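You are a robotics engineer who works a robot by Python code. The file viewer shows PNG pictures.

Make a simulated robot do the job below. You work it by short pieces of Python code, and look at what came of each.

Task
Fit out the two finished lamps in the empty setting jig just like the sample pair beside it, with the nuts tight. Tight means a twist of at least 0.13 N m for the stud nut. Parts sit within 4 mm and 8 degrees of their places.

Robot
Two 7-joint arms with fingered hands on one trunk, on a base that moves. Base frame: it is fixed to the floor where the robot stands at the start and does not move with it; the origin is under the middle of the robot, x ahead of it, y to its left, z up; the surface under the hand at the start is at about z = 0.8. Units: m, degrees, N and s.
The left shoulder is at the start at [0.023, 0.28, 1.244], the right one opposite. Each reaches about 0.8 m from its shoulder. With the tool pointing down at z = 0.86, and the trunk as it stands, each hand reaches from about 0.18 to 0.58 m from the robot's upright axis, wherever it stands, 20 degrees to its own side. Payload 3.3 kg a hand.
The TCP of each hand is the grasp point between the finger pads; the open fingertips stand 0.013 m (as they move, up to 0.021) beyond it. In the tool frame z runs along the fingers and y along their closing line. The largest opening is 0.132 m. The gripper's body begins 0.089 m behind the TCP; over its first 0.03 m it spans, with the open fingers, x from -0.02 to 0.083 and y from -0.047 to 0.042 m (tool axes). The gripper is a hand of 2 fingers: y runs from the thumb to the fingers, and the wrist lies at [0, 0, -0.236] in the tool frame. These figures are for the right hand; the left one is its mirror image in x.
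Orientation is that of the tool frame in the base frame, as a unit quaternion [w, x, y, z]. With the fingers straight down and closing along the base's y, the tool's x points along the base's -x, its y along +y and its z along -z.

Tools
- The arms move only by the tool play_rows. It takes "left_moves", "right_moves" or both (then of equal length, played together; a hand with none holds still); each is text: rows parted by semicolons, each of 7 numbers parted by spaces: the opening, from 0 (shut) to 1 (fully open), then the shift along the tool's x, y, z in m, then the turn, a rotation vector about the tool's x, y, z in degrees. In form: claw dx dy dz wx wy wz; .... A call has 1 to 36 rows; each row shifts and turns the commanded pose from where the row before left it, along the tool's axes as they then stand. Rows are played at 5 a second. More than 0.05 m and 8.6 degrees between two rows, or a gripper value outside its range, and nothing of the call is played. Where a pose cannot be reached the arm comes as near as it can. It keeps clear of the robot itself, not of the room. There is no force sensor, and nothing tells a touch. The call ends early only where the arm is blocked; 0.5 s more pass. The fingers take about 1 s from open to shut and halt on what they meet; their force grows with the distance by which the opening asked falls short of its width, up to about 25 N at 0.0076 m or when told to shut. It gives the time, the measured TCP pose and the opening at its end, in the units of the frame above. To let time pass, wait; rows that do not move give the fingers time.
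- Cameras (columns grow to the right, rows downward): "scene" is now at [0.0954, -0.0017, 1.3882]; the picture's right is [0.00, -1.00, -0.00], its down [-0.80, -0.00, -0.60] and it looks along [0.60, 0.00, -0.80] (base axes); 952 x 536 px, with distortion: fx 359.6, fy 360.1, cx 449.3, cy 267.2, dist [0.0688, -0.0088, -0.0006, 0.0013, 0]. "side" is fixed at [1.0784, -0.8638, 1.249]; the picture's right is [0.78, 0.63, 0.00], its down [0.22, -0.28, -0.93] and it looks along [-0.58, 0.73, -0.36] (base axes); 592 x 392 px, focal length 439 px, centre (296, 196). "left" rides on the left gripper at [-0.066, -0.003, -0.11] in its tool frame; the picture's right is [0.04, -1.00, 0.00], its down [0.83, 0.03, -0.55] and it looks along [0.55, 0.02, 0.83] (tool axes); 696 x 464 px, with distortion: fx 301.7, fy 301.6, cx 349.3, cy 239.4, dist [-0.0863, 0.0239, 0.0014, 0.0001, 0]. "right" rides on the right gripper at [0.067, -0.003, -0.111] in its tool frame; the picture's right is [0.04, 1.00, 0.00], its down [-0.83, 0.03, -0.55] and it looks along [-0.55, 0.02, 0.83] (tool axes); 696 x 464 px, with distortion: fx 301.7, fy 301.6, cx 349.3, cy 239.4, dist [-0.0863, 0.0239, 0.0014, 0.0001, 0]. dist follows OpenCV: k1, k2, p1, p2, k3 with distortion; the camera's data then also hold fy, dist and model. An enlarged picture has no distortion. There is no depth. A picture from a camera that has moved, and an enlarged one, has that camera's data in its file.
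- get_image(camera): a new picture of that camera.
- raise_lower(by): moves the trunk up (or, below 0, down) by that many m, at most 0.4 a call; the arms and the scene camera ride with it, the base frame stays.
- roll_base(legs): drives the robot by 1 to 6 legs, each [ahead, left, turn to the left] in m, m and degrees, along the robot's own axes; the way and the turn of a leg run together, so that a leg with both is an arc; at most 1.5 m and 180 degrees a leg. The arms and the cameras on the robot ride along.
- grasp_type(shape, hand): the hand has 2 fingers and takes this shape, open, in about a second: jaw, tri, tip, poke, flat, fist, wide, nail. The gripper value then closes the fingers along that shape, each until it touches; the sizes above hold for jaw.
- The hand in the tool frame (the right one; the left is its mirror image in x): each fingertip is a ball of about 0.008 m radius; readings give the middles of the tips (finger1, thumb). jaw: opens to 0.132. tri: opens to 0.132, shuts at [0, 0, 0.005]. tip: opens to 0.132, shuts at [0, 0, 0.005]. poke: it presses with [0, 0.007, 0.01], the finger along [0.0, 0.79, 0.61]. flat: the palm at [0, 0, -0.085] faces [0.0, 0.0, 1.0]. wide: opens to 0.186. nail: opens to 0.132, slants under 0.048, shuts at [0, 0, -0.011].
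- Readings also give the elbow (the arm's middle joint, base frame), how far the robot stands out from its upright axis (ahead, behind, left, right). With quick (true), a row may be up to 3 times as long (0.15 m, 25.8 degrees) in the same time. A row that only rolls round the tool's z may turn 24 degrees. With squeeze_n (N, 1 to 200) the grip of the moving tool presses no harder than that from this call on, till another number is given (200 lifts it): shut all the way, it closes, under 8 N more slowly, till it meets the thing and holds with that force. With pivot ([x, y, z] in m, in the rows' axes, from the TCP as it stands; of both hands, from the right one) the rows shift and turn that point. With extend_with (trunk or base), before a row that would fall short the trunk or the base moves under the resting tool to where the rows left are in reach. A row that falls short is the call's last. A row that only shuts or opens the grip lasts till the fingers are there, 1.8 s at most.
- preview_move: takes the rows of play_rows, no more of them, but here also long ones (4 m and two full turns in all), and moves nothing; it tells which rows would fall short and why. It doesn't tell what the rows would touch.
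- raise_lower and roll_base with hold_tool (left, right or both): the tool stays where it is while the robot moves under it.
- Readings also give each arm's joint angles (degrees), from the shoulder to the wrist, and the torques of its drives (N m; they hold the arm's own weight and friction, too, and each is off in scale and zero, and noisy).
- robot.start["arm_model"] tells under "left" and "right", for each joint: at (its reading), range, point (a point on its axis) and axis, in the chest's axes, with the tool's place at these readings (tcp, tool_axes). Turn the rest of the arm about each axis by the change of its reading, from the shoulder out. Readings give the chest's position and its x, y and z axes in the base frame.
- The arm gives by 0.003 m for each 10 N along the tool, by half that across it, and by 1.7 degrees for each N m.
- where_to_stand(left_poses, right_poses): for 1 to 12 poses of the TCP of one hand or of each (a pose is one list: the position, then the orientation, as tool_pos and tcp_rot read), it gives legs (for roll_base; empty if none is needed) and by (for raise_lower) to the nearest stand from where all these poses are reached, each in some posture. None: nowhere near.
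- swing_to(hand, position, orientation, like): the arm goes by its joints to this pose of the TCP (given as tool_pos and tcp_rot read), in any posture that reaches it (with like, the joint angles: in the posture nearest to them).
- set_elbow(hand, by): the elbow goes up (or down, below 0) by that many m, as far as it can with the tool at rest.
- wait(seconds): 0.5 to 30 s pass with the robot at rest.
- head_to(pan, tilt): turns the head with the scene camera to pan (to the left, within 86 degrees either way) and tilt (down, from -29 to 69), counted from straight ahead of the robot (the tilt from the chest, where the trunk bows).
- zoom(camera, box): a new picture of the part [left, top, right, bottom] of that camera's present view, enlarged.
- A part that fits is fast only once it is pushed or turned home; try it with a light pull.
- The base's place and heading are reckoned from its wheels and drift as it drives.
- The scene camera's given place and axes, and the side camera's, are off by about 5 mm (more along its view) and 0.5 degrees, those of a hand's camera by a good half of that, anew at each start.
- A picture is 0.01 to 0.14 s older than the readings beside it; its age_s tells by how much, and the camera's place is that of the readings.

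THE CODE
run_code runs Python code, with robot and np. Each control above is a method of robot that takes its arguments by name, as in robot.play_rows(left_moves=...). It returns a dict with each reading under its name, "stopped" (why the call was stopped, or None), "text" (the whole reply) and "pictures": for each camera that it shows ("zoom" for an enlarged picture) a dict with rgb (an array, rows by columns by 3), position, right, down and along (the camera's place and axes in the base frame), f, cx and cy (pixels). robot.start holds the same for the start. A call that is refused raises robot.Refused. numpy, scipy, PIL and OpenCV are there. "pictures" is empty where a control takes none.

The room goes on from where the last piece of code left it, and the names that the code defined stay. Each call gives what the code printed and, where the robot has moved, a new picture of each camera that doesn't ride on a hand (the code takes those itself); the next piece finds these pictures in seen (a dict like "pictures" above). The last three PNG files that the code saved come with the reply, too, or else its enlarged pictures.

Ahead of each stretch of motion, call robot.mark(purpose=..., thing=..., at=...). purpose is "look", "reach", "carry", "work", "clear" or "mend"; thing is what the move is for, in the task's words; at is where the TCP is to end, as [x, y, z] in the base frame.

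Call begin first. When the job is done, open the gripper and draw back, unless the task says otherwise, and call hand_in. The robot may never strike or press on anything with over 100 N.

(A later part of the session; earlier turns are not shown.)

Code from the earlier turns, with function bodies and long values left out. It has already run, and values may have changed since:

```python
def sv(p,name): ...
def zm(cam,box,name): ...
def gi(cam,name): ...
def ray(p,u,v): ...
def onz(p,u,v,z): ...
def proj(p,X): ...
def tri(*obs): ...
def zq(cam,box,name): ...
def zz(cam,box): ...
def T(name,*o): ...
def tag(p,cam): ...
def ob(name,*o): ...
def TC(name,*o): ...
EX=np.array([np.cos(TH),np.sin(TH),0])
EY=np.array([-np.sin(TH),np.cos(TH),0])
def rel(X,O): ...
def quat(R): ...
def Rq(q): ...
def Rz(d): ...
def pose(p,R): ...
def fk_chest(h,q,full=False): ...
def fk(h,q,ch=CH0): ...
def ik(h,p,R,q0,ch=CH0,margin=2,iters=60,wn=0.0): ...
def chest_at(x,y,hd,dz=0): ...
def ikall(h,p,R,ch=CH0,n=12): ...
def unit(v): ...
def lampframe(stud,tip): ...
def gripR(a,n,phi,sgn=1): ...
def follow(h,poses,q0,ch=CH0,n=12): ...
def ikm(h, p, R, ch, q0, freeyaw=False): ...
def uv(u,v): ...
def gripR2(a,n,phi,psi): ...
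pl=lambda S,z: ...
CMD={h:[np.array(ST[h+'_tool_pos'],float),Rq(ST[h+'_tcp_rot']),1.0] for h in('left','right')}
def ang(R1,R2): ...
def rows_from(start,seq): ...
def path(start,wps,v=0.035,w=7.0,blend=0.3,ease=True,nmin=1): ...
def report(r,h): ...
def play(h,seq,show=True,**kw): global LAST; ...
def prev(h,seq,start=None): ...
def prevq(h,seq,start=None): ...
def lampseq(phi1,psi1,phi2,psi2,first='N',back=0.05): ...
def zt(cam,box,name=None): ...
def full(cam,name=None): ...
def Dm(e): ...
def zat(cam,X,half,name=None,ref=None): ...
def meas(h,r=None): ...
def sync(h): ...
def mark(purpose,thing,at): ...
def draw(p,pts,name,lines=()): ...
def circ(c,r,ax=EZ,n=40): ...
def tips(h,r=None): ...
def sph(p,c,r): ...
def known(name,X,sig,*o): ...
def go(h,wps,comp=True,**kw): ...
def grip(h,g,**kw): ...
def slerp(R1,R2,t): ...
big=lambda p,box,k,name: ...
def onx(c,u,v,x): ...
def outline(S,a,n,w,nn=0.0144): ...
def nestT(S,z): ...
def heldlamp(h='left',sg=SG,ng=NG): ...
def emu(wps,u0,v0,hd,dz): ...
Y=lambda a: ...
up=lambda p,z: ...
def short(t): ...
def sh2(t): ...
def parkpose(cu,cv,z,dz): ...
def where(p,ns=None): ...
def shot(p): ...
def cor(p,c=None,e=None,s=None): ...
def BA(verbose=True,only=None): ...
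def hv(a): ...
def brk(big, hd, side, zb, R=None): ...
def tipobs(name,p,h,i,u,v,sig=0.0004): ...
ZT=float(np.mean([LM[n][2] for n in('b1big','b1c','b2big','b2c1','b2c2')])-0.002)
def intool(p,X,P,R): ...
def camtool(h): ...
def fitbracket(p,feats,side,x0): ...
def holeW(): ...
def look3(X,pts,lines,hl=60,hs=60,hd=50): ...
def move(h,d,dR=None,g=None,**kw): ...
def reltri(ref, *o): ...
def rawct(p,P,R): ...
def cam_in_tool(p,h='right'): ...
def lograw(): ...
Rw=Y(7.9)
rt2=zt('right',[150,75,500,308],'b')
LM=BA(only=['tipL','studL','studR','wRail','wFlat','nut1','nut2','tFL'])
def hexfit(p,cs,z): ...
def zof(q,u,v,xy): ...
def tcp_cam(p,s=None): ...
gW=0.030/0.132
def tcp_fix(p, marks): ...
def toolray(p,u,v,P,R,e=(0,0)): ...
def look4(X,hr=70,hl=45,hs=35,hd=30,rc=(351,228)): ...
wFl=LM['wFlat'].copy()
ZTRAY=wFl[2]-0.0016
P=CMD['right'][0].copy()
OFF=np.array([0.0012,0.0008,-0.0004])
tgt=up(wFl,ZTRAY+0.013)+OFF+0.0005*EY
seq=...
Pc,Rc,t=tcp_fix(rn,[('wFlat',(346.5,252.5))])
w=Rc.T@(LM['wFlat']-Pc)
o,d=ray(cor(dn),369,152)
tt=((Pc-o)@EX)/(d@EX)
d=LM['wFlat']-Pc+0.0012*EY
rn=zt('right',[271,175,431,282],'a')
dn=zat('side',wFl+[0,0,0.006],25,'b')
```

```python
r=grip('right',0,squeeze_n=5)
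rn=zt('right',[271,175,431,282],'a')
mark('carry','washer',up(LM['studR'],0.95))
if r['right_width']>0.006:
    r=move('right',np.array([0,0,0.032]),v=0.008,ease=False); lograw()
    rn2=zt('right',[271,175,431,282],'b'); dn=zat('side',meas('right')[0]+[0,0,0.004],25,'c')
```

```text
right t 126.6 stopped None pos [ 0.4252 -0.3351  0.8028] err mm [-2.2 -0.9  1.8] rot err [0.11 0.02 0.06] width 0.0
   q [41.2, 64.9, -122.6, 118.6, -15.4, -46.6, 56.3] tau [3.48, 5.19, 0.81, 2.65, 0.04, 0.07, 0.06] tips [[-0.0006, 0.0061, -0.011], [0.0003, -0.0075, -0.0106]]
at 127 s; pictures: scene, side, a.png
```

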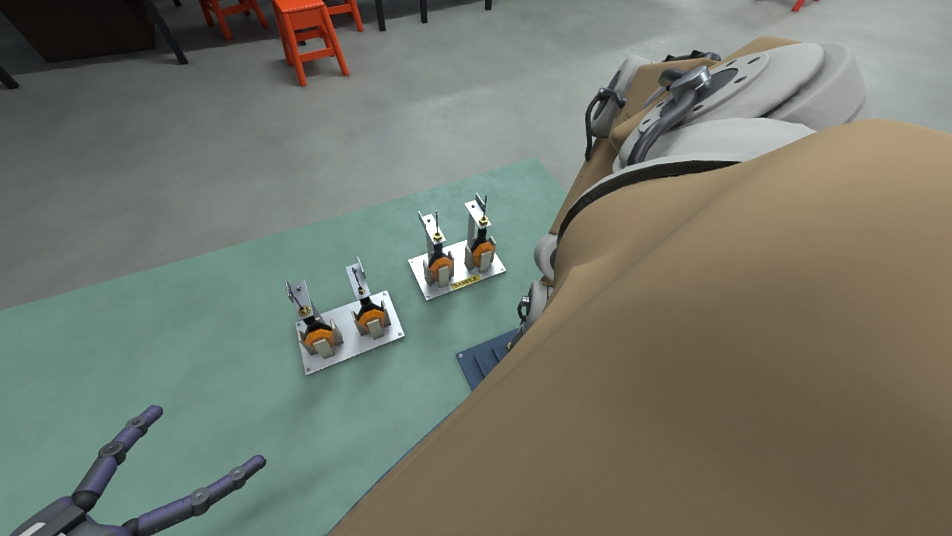

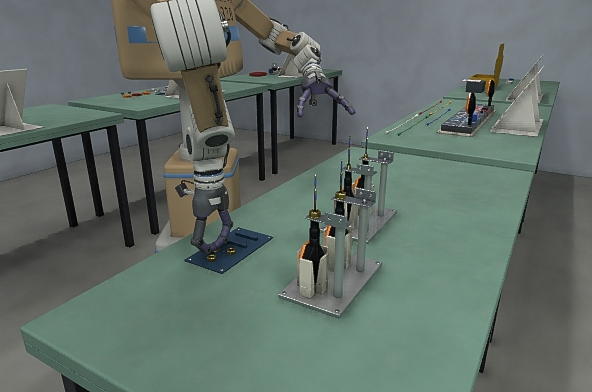

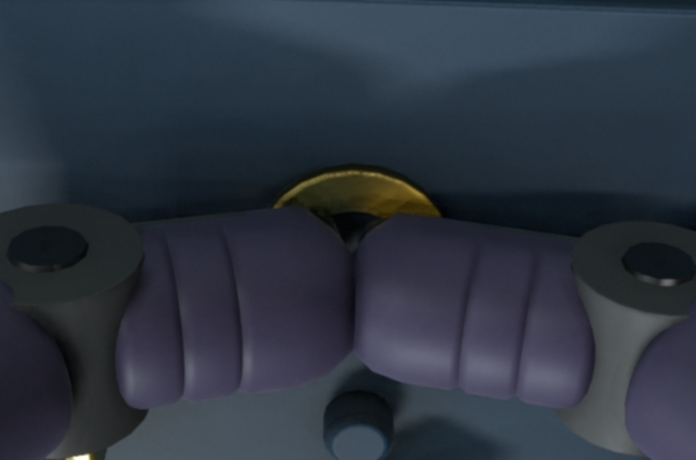

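```python
dn=zat('side',wFl+[0,0,0.004],16,'a'); ln=zat('left',wFl+[0,0,0.004],30,'b'); rz=zt('right',[316,200,386,247],'c')
```

```text
at 127 s; pictures: a.png, b.png, c.png
```

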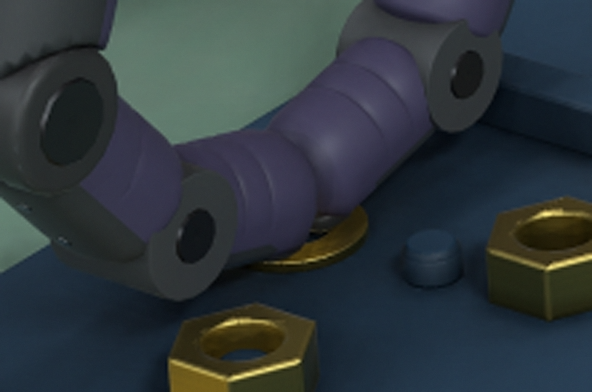

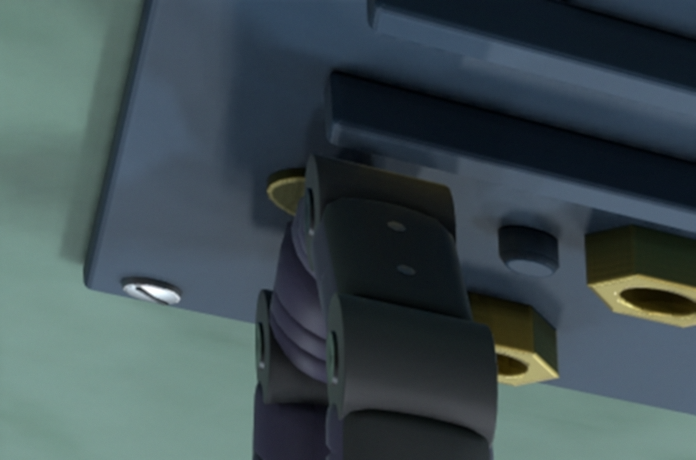

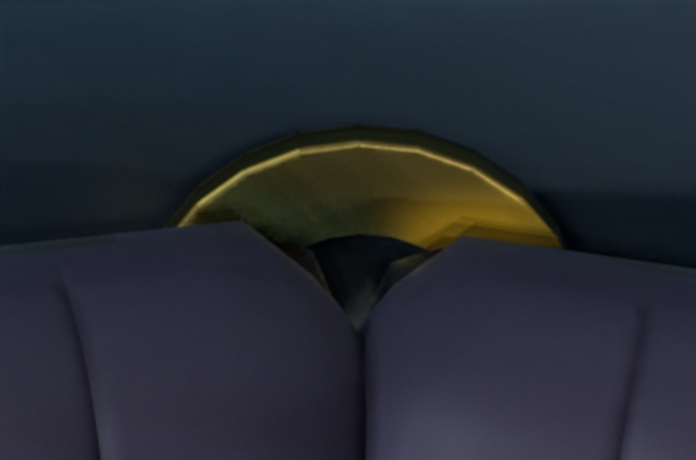

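```python
mark('mend','washer',up(wFl,ZTRAY))
P,R,_=CMD['right']; g22=0.022/0.132
r=play('right',[(P+[0,0,0.003],R,0),(P+[0,0,0.003],R,g22),(P+[0,0,0.003],R,g22)]); lograw()
rn=zt('right',[271,175,431,282],'a'); dn=zat('side',wFl+[0,0,0.004],18,'b')
```

```text
right t 128.0 stopped None pos [ 0.4263 -0.3353  0.8032] err mm [-1.1 -1.1 -0.8] rot err [0.11 0.02 0.06] width 0.0216
   q [41.4, 65.0, -122.5, 119.0, -15.9, -46.7, 56.6] tau [3.18, 5.42, 0.68, 3.16, -0.01, 0.03, 0.05] tips [[-0.0009, 0.019, -0.0105], [0.0001, -0.0199, -0.0106]]
at 128 s; pictures: scene, side, a.png, b.png
```

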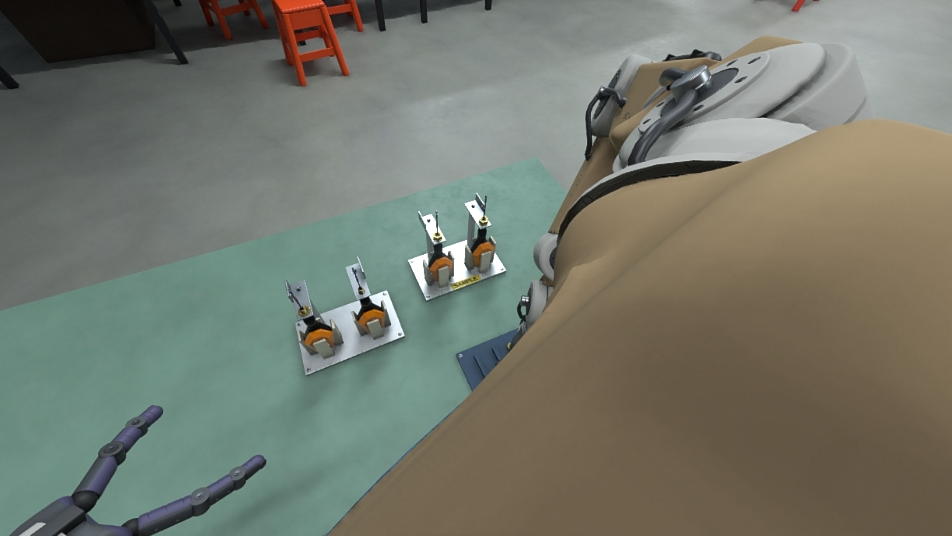

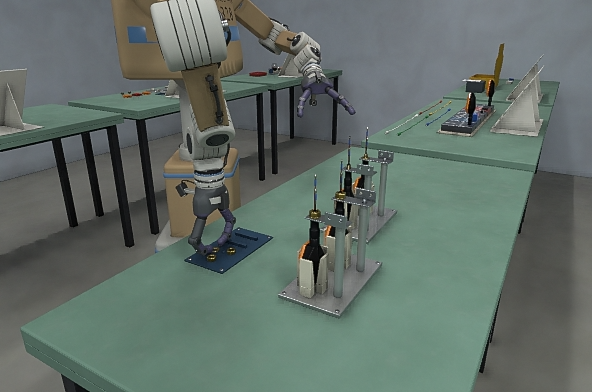

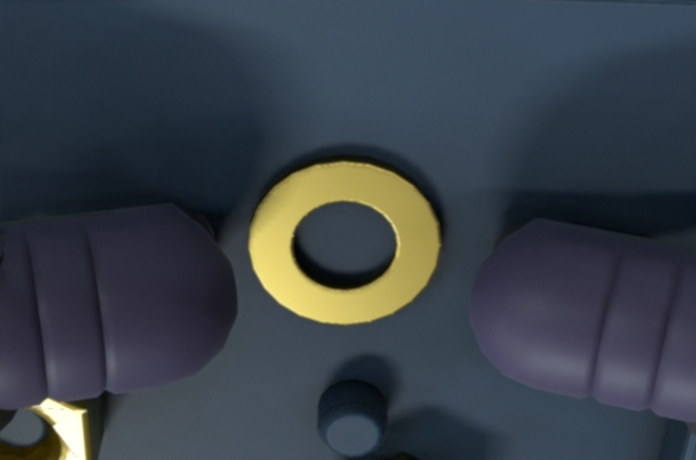

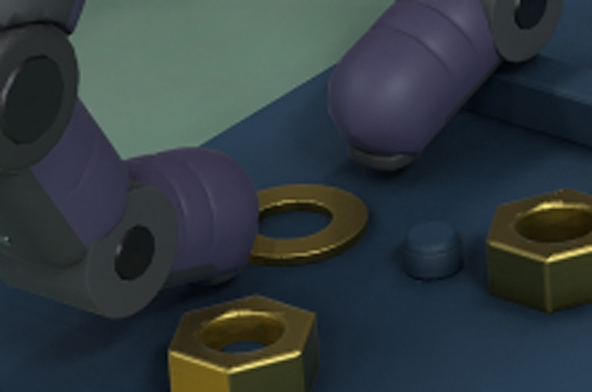

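```python
Pc,Rc,t=tcp_fix(rn,[('wFlat',(345.5,244.5))]); print('tcp',Pc,'washer in tool',Rc.T@(LM['wFlat']-Pc)*1000)
def nailh(dn,u,v,Pc):
    o,d=ray(cor(dn),u,v); tt=((Pc-o)@EX)/(d@EX); print('nail by side view',rel(o+d*tt,up(LM['wFlat'],ZTRAY)))
nailh(dn,380,170,Pc); where(dn,['wFlat'])
r=move('right',np.array([0,0,-0.0055])-0.0003*EX-0.0004*EY,v=0.002); lograw()
rn=zt('right',[271,175,431,282],'a'); dn=zat('side',wFl+[0,0,0.004],18,'b')
```

```text
tcp [ 0.4283 -0.3341  0.8028] washer in tool [ 0.8168 -1.2166 -1.7221]
nail by side view [ 0.8096 16.9924  1.5014]
{'wFlat': (292, 220)}
right t 129.2 stopped None pos [ 0.425  -0.3336  0.8029] err mm [-2.2  1.   4.4] rot err [0.8  0.07 0.06] width 0.0227
   q [40.8, 65.2, -122.6, 118.5, -14.0, -46.0, 55.1] tau [1.01, 5.12, -0.65, 1.91, -0.38, 0.28, -0.06] tips [[0.0, 0.0177, -0.012], [0.0001, -0.0199, -0.0106]]
at 129 s; pictures: scene, side, a.png, b.png
```

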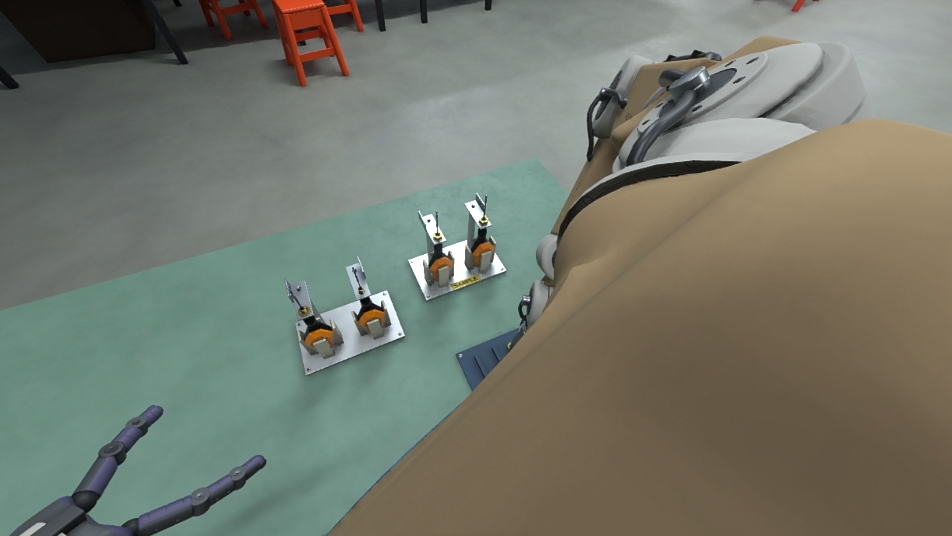

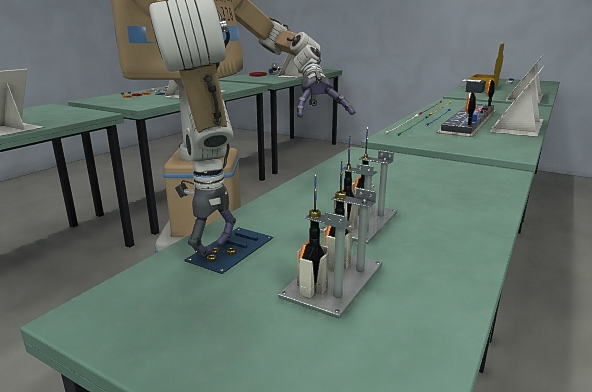

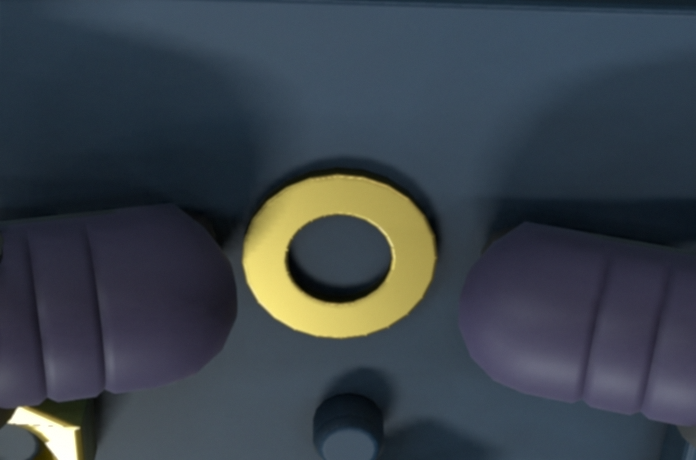

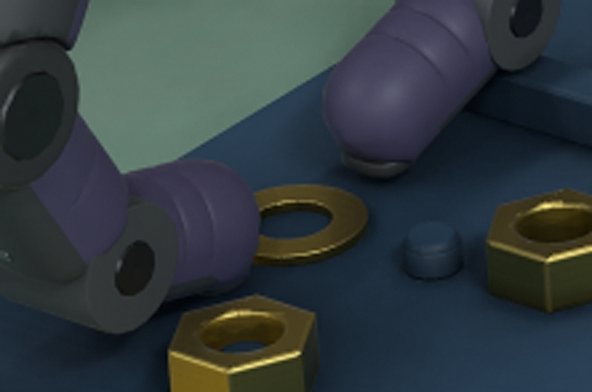

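```python
nailh(dn,374,177,Pc)
r=grip('right',0,squeeze_n=5)
rn=zt('right',[271,175,431,282],'a'); dn=zat('side',wFl+[0,0,0.004],18,'b')
```

```text
nail by side view [ 0.8096 15.7037  1.0294]
right t 134.4 stopped None pos [ 0.4253 -0.3329  0.8023] err mm [-1.9  1.7  3.8] rot err [0.9  0.19 0.06] width 0.009
   q [40.8, 65.1, -122.5, 118.5, -13.9, -46.0, 55.2] tau [0.96, 6.11, -1.39, 0.83, -0.91, -0.33, 0.01] tips [[-0.0004, 0.0153, -0.0122], [0.0005, -0.0057, -0.0134]]
at 136 s; pictures: scene, side, a.png, b.png
```

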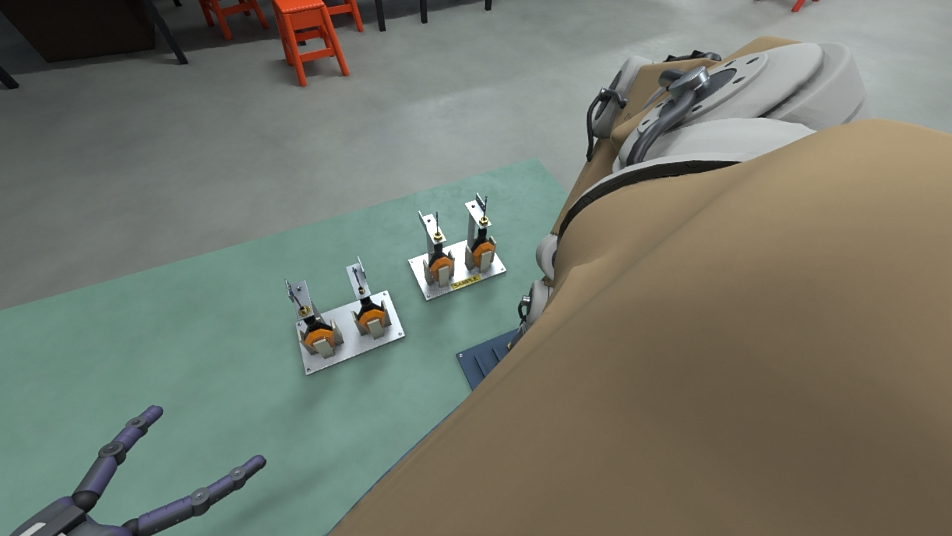

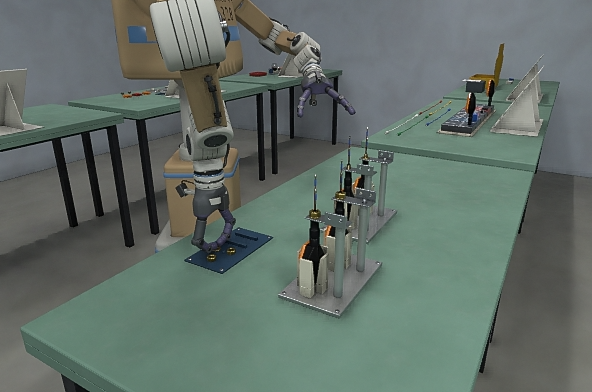

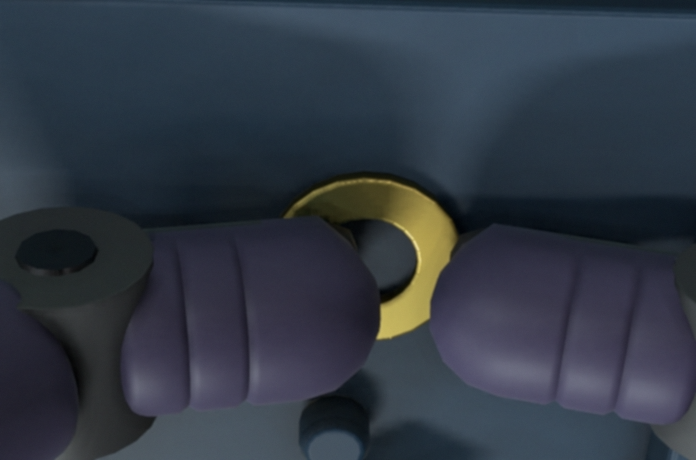

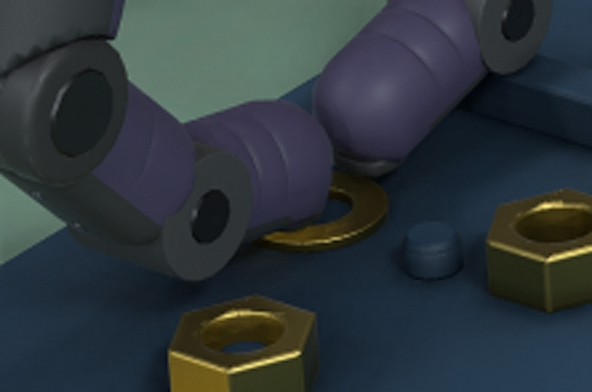

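```python
P,R,_=CMD['right']; g24=0.024/0.132
P1=P+[0,0,0.0018]; P2=P1-0.013*EY; P3=P2+[0,0,0.0055]
seq=[(P1,R,0)]+[(P1+(P2-P1)*t,R,0) for t in(0.2,0.5,0.8,1.0)]+[(P2+[0,0,0.003],R,0),(P3,R,0),(P3,R,g24),(P3,R,g24)]
r=play('right',seq); lograw()
rn=zt('right',[271,175,431,282],'a'); dn=zat('side',wFl+[0,0,0.004]-0.008*EY,18,'b')
```

```text
right t 141.2 stopped None pos [ 0.4284 -0.3484  0.8055] err mm [-0.6 -0.8 -0.3] rot err [0.23 0.03 0.17] width 0.0221
   q [40.4, 67.8, -123.0, 119.1, -12.6, -45.3, 52.6] tau [2.7, 5.64, 0.52, 3.09, -0.01, 0.02, 0.04] tips [[0.0009, 0.0204, -0.0102], [0.0003, -0.0204, -0.0122]]
at 141 s; pictures: scene, side, a.png, b.png
```

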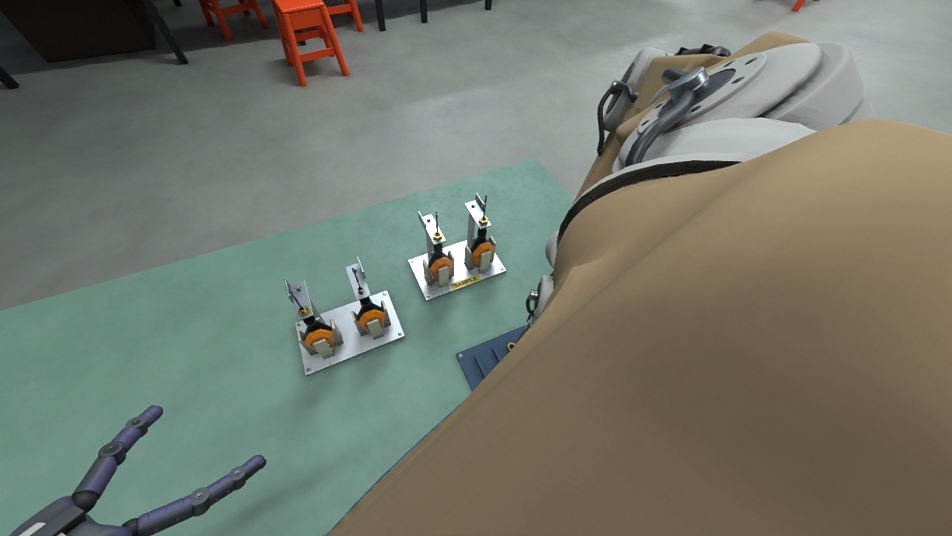

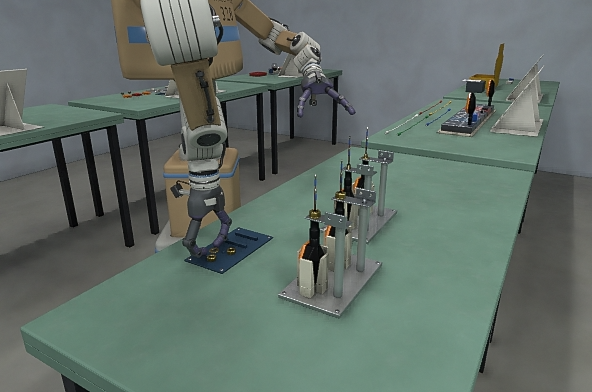

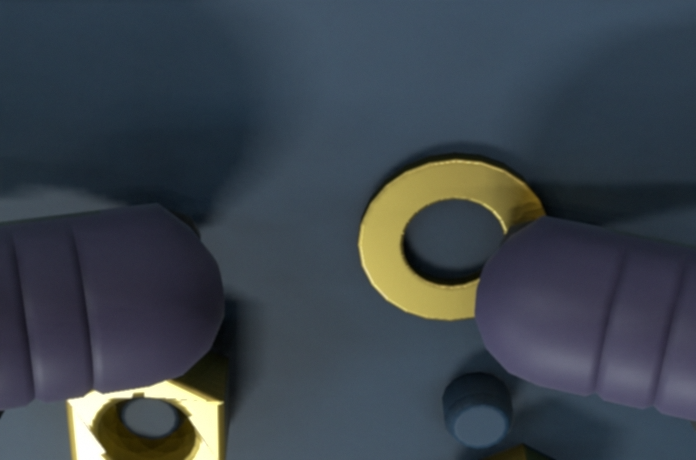

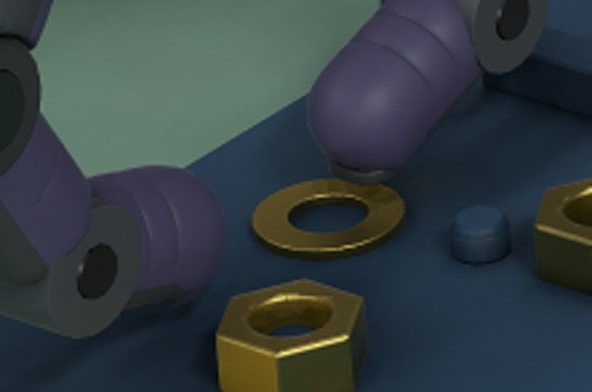

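```python
Pc,Rc,t=tcp_fix(rn,[(LM['nut2']+0.0,(146,412))][:0]); c=cam_in_tool(rn); o,d=ray(c,455,240); print('washer in tool',[np.round((o+d*(z-o[2])/d[2])*1000,1) for z in(0,0.001,0.002)])
P,R,_=CMD['right']
P1=P+0.0068*EY+0.0003*EX; P2=P1.copy(); P2[2]=0.7996
r=play('right',path(CMD['right'],[(P1,R,g24),(P2,R,g24)],v=0.0028,blend=0.2)); lograw()
rn=zt('right',[271,175,431,282],'a'); dn=zat('side',wFl+[0,0,0.004]-0.004*EY,18,'b')
```

```text
washer in tool [array([ 0.7, 10. ,  0. ]), array([ 0.1, 10.2,  1. ]), array([-0.6, 10.3,  2. ])]
right t 142.8 stopped None pos [ 0.4273 -0.3411  0.8023] err mm [-1.1 -0.3  2.7] rot err [0.34 0.04 0.17] width 0.0224
   q [40.0, 66.2, -122.4, 118.2, -13.1, -45.5, 53.6] tau [2.65, 5.87, 0.76, 1.56, 0.09, -0.13, 0.04] tips [[0.0009, 0.0204, -0.0102], [0.0003, -0.0204, -0.0122]]
at 143 s; pictures: scene, side, a.png, b.png
```

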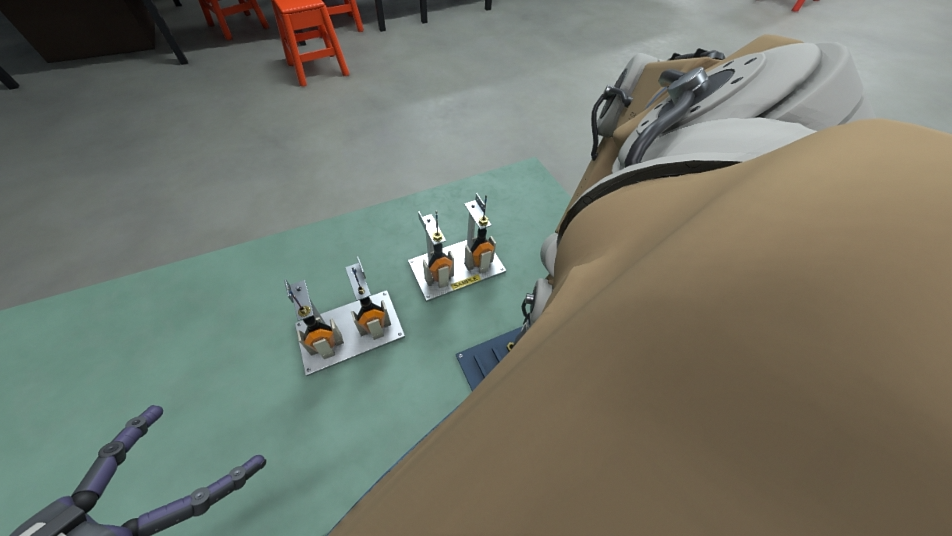

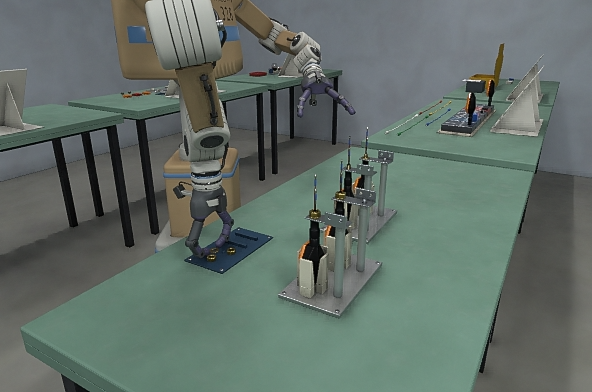

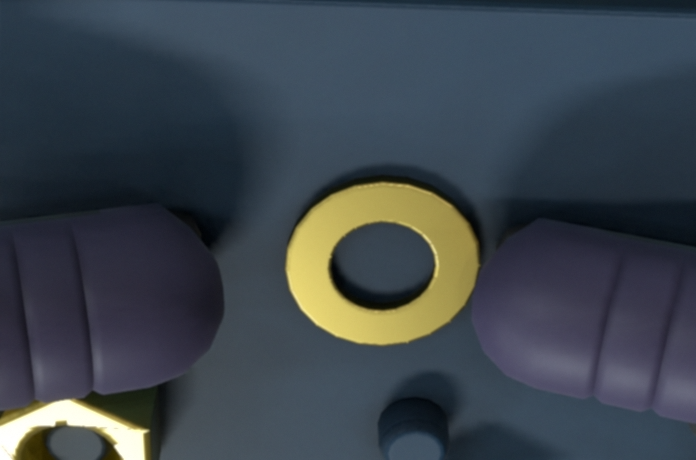

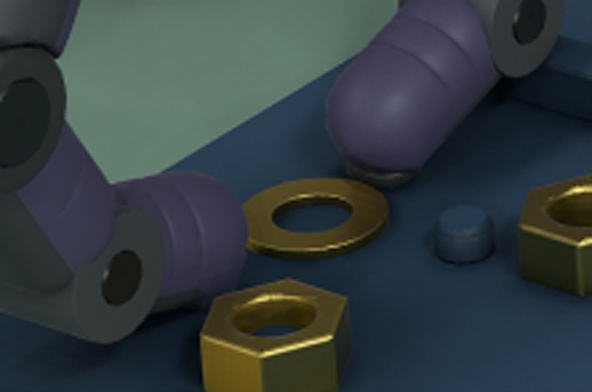

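```python
r=grip('right',0,squeeze_n=7)
rn=zt('right',[271,175,431,282],'a'); dn=zat('side',wFl+[0,0,0.004]-0.004*EY,18,'b')
```

```text
right t 143.7 stopped None pos [ 0.4291 -0.342   0.8013] err mm [ 0.7 -1.3  1.7] rot err [0.1  0.13 0.06] width 0.0161
   q [40.0, 65.9, -122.3, 117.8, -13.5, -45.5, 54.1] tau [2.27, 5.31, 0.37, 2.47, -0.21, -0.1, 0.09] tips [[-0.0008, 0.0147, -0.0119], [-0.0003, -0.0166, -0.0119]]
at 144 s; pictures: scene, side, a.png, b.png
```

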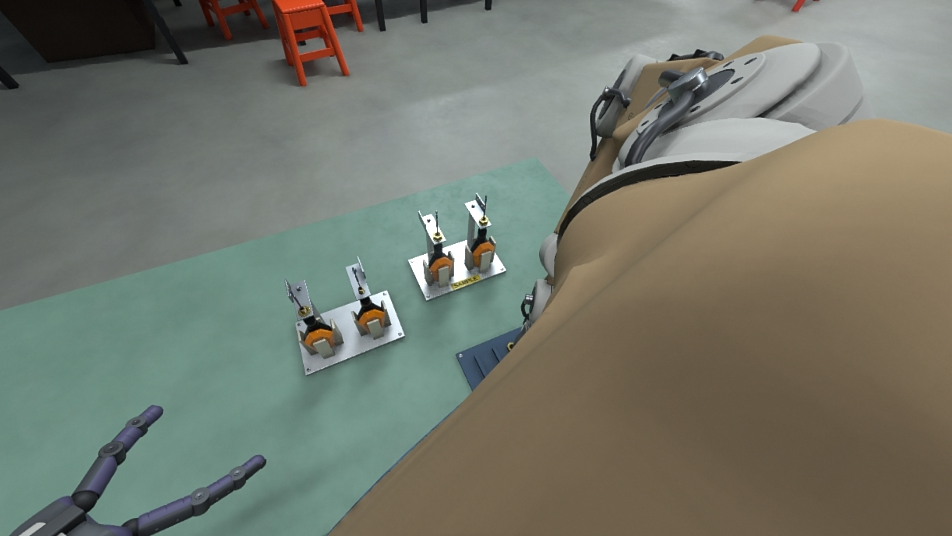

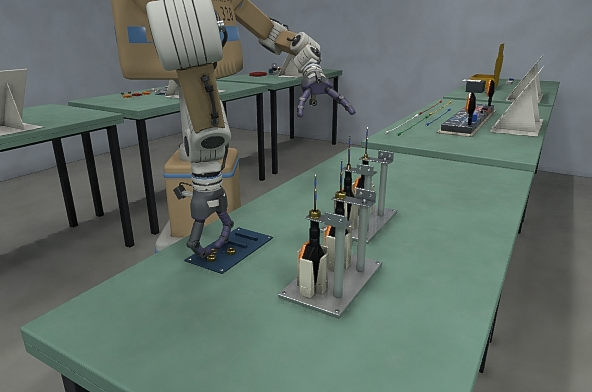

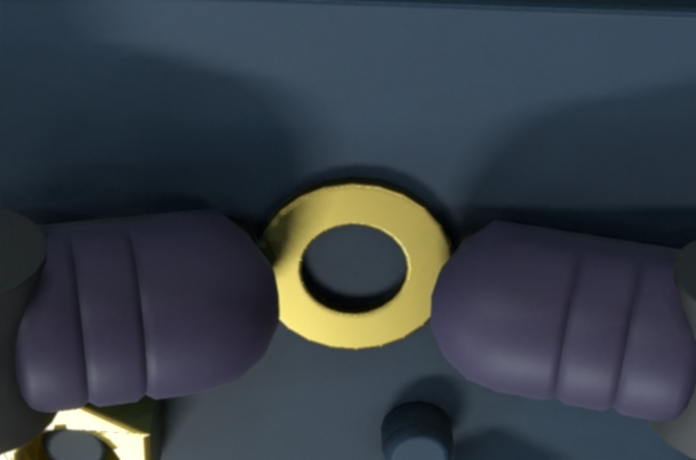

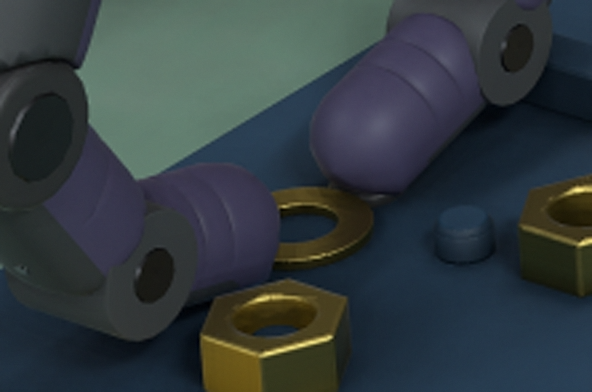

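```python
mark('carry','washer',up(LM['studR'],0.95))
r=move('right',np.array([0,0,0.024]),v=0.008,ease=False); lograw()
rn2=zt('right',[271,175,431,282],'a'); dn=zat('side',meas('right')[0]+[0,0,0.0],22,'b')
```

```text
right t 145.2 stopped None pos [ 0.4278 -0.3408  0.8256] err mm [-0.6 -0.   2. ] rot err [-0.    0.01  0.06] width 0.0152
   q [42.2, 69.5, -121.4, 123.7, -17.9, -47.7, 55.7] tau [3.02, 6.04, 0.82, 2.96, 0.07, 0.11, 0.01] tips [[0.0, 0.0142, -0.0117], [-0.0003, -0.0166, -0.0119]]
at 145 s; pictures: scene, side, a.png, b.png
```

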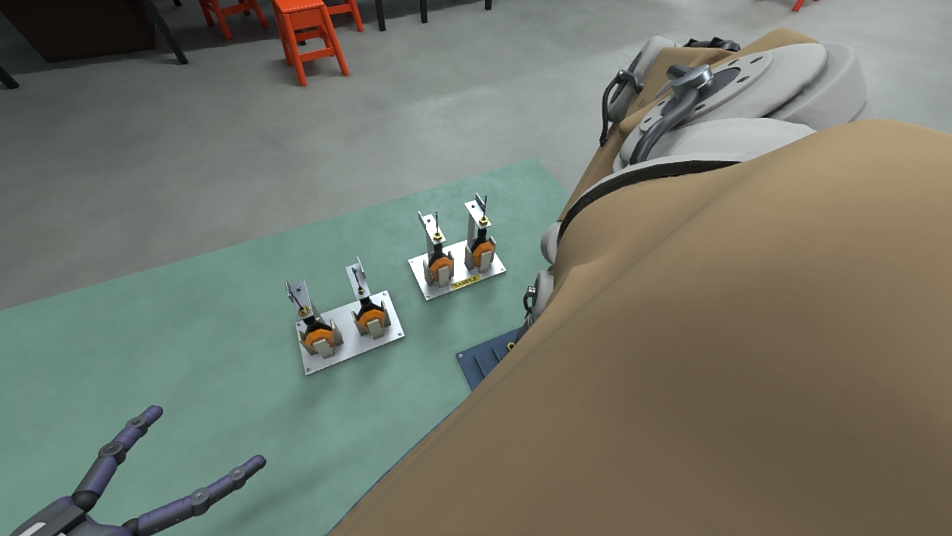

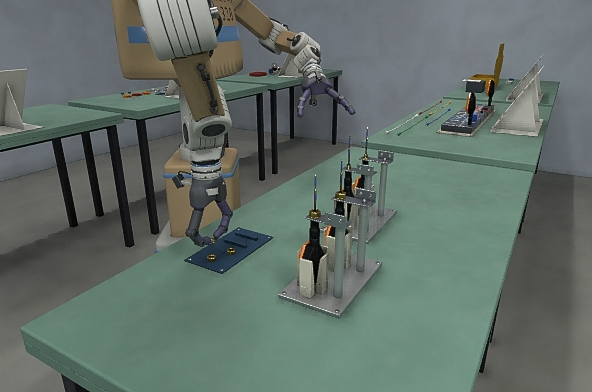

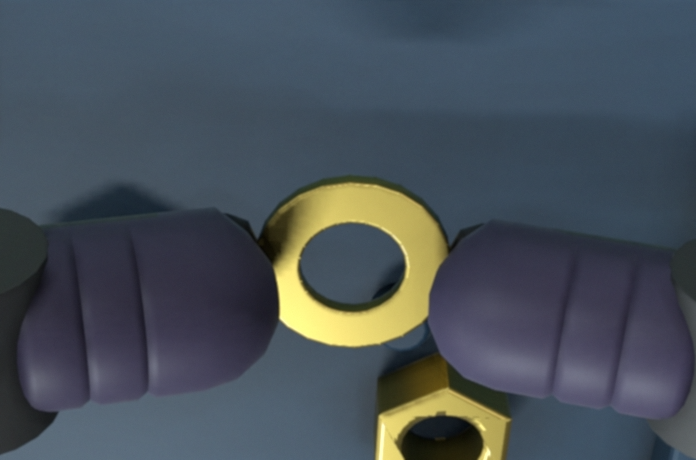

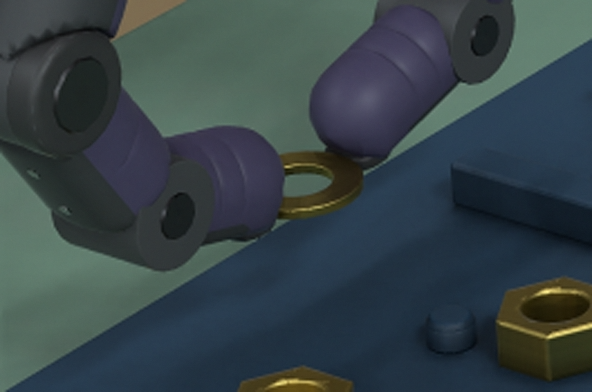

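```python
c=cam_in_tool(rn2); o,d=ray(c,353,266); wT=o+d*(-0.0025-o[2])/d[2]; print(wT*1000)
OFF=np.array([0.0012,0.0,-0.0004])
hov=up(LM['studR'],LM['tipR'][2]+0.012)-Rw@wT+OFF
seq=path(CMD['right'],[(np.array([0.46,-0.29,0.875]),Rw,0),(np.array([0.53,-0.14,1.02]),Rw,0),(hov+[-0.018,-0.015,0.008],Rw,0),(hov,Rw,0)],v=0.028,blend=0.45)
t=prevq('right',seq+[(hov-[0,0,0.085],Rw,0)]); print(len(seq),t)
if t.startswith('every'):
    r=play('right',seq); lograw()
    ra,la,sa,da=look4(LM['tipR']+[0,0,0.002],hr=80,rc=(351,215))
    for p in(ra,la,sa,da): where(p,['tipR'])
```

```text
[-1.2649 -0.3799 -2.5   ]
16 every row is in reach
right t 149.1 stopped None pos [ 0.5815 -0.0653  1.03  ] err mm [-2.1 -0.7 -0.7] rot err [-0.25  0.22  0.29] width 0.0
   q [101.6, 32.6, -113.1, 105.9, -71.1, 4.7, 103.7] tau [13.08, -0.18, 5.05, -0.43, -0.01, -0.02, 0.08] tips [[0.0001, 0.0053, -0.0108], [-0.0003, -0.0069, -0.0117]]
{'tipR': (356, 268)}
{'tipR': (352, 222)}
{'tipR': (481, 275)}
{'tipR': (294, 205)}
at 149 s; pictures: scene, side, a.png, b.png, c.png
```

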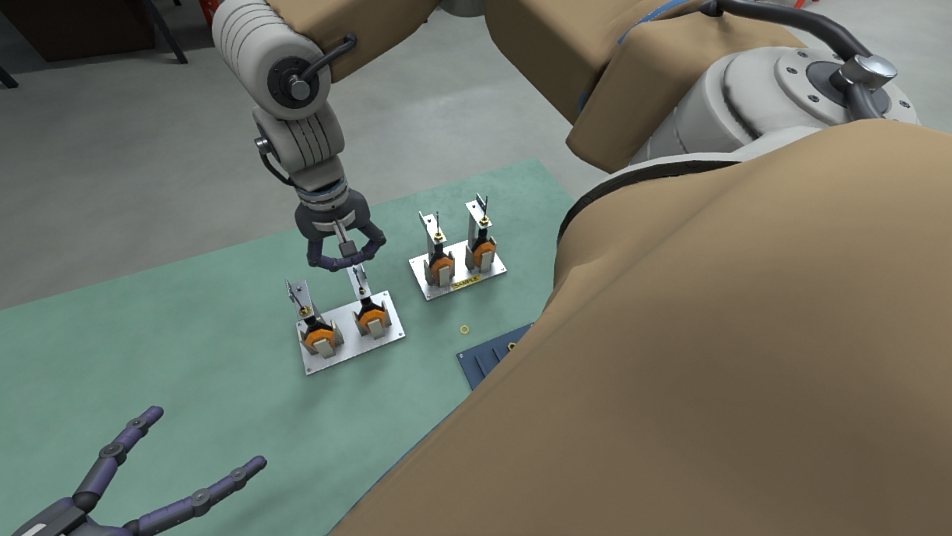

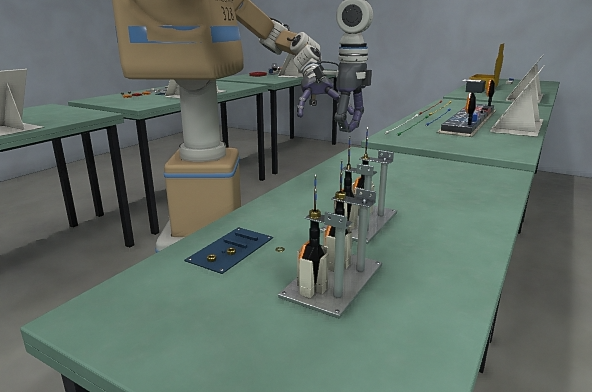

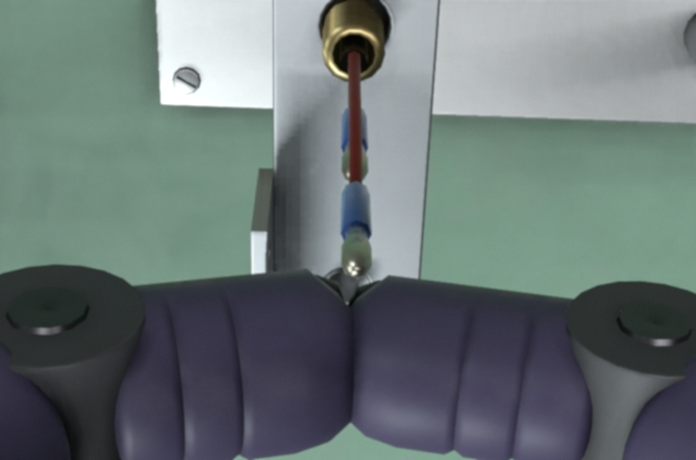

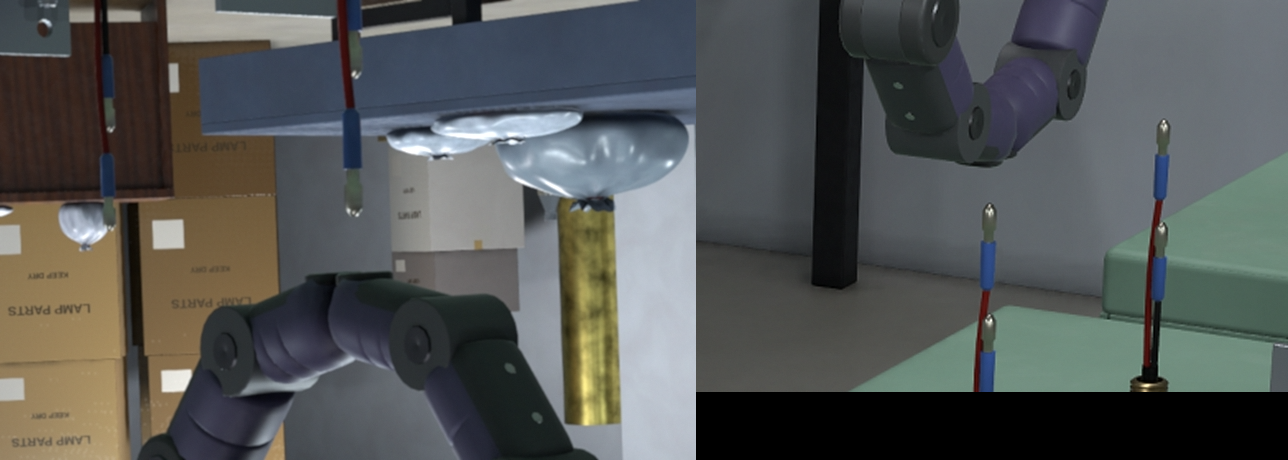

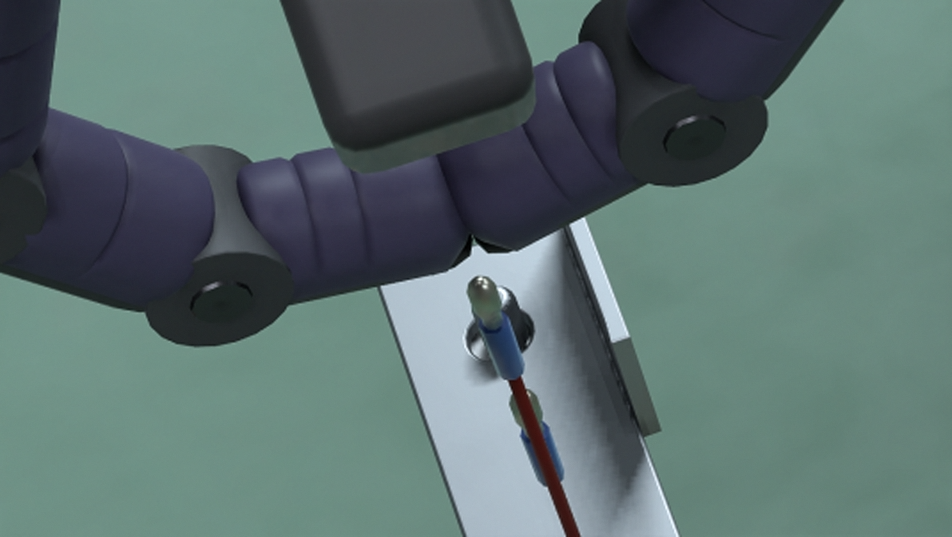

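```python
sw=zat('scene',[0.51,-0.24,0.80],45,'a'); dw=zat('side',[0.50,-0.255,0.805],33,'b')
print(onz(cor(full('scene')),464,329,ZT+0.0016))
q=cor(rt2); print('rail2',[ (round(float(X@EX),4),round(float(X@EY),4)) for X in [onz(q,u,v,LM['wRail'][2]-0.0016) for u,v in[(523,128),(547,128),(496,300),(518,301)]]])
```

```text
[ 0.5311 -0.2413  0.8006]
rail2 [(0.3709, -0.3132), (0.3706, -0.3062), (0.4288, -0.313), (0.4289, -0.3054)]
at 149 s; pictures: a.png, b.png
```

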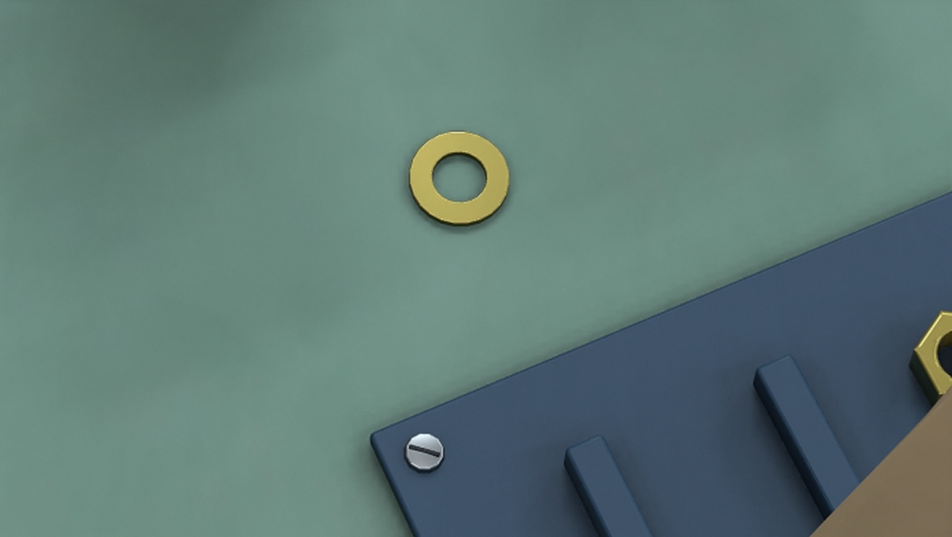

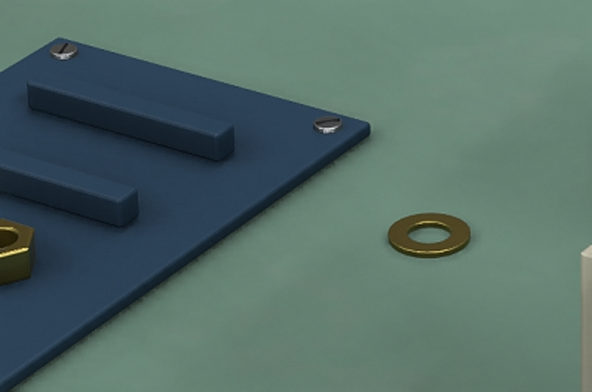

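```python
W2=reltri(LM['tFL'],(sw,(459.5,177),(425,452)),(dw,(429,232),(327,125))); print(W2,W2@EX,W2@EY)
mark('mend','washer',up(W2,ZT))
P=CMD['right'][0].copy(); g26=0.026/0.132
tgt=up(W2,ZT+0.013)+np.array([0.0005,0.0005,-0.0004])
seq=path(CMD['right'],[(P+[-0.04,-0.03,0.0],Rw,g26),(tgt+[0,0.02,0.07],Rw,g26),(tgt,Rw,g26)],v=0.032,blend=0.45)
t=prevq('right',seq+[(tgt-[0,0,0.017],Rw,gW)]); print(len(seq),t)
if t.startswith('every'):
    r=play('right',seq); lograw()
    rn=zt('right',[261,150,441,270],'a'); print(proj(cor(rn),W2)); dn=zat('side',W2+[0,0,0.01],22,'b'); ln=zat('left',W2+[0,0,0.005],40,'c')
```

```text
rel mm [ 53.7147 -23.0256  -2.9058] [0.06 0.06]
[ 0.5303 -0.2418  0.801 ] 0.49200689160829175 -0.3124239287801274
12 every row is in reach
right t 152.3 stopped None pos [ 0.5293 -0.2412  0.8117] err mm [-1.5  0.2  0.1] rot err [-0.25  0.22  0.29] width 0.0252
   q [65.0, 52.0, -125.3, 106.1, -38.2, -28.2, 77.0] tau [8.39, 2.99, 2.79, 1.97, -0.01, 0.01, 0.06] tips [[0.0007, 0.0213, -0.0097], [-0.0001, -0.0214, -0.0115]]
[353.3205 266.3821]
at 152 s; pictures: scene, side, a.png, b.png, c.png
```

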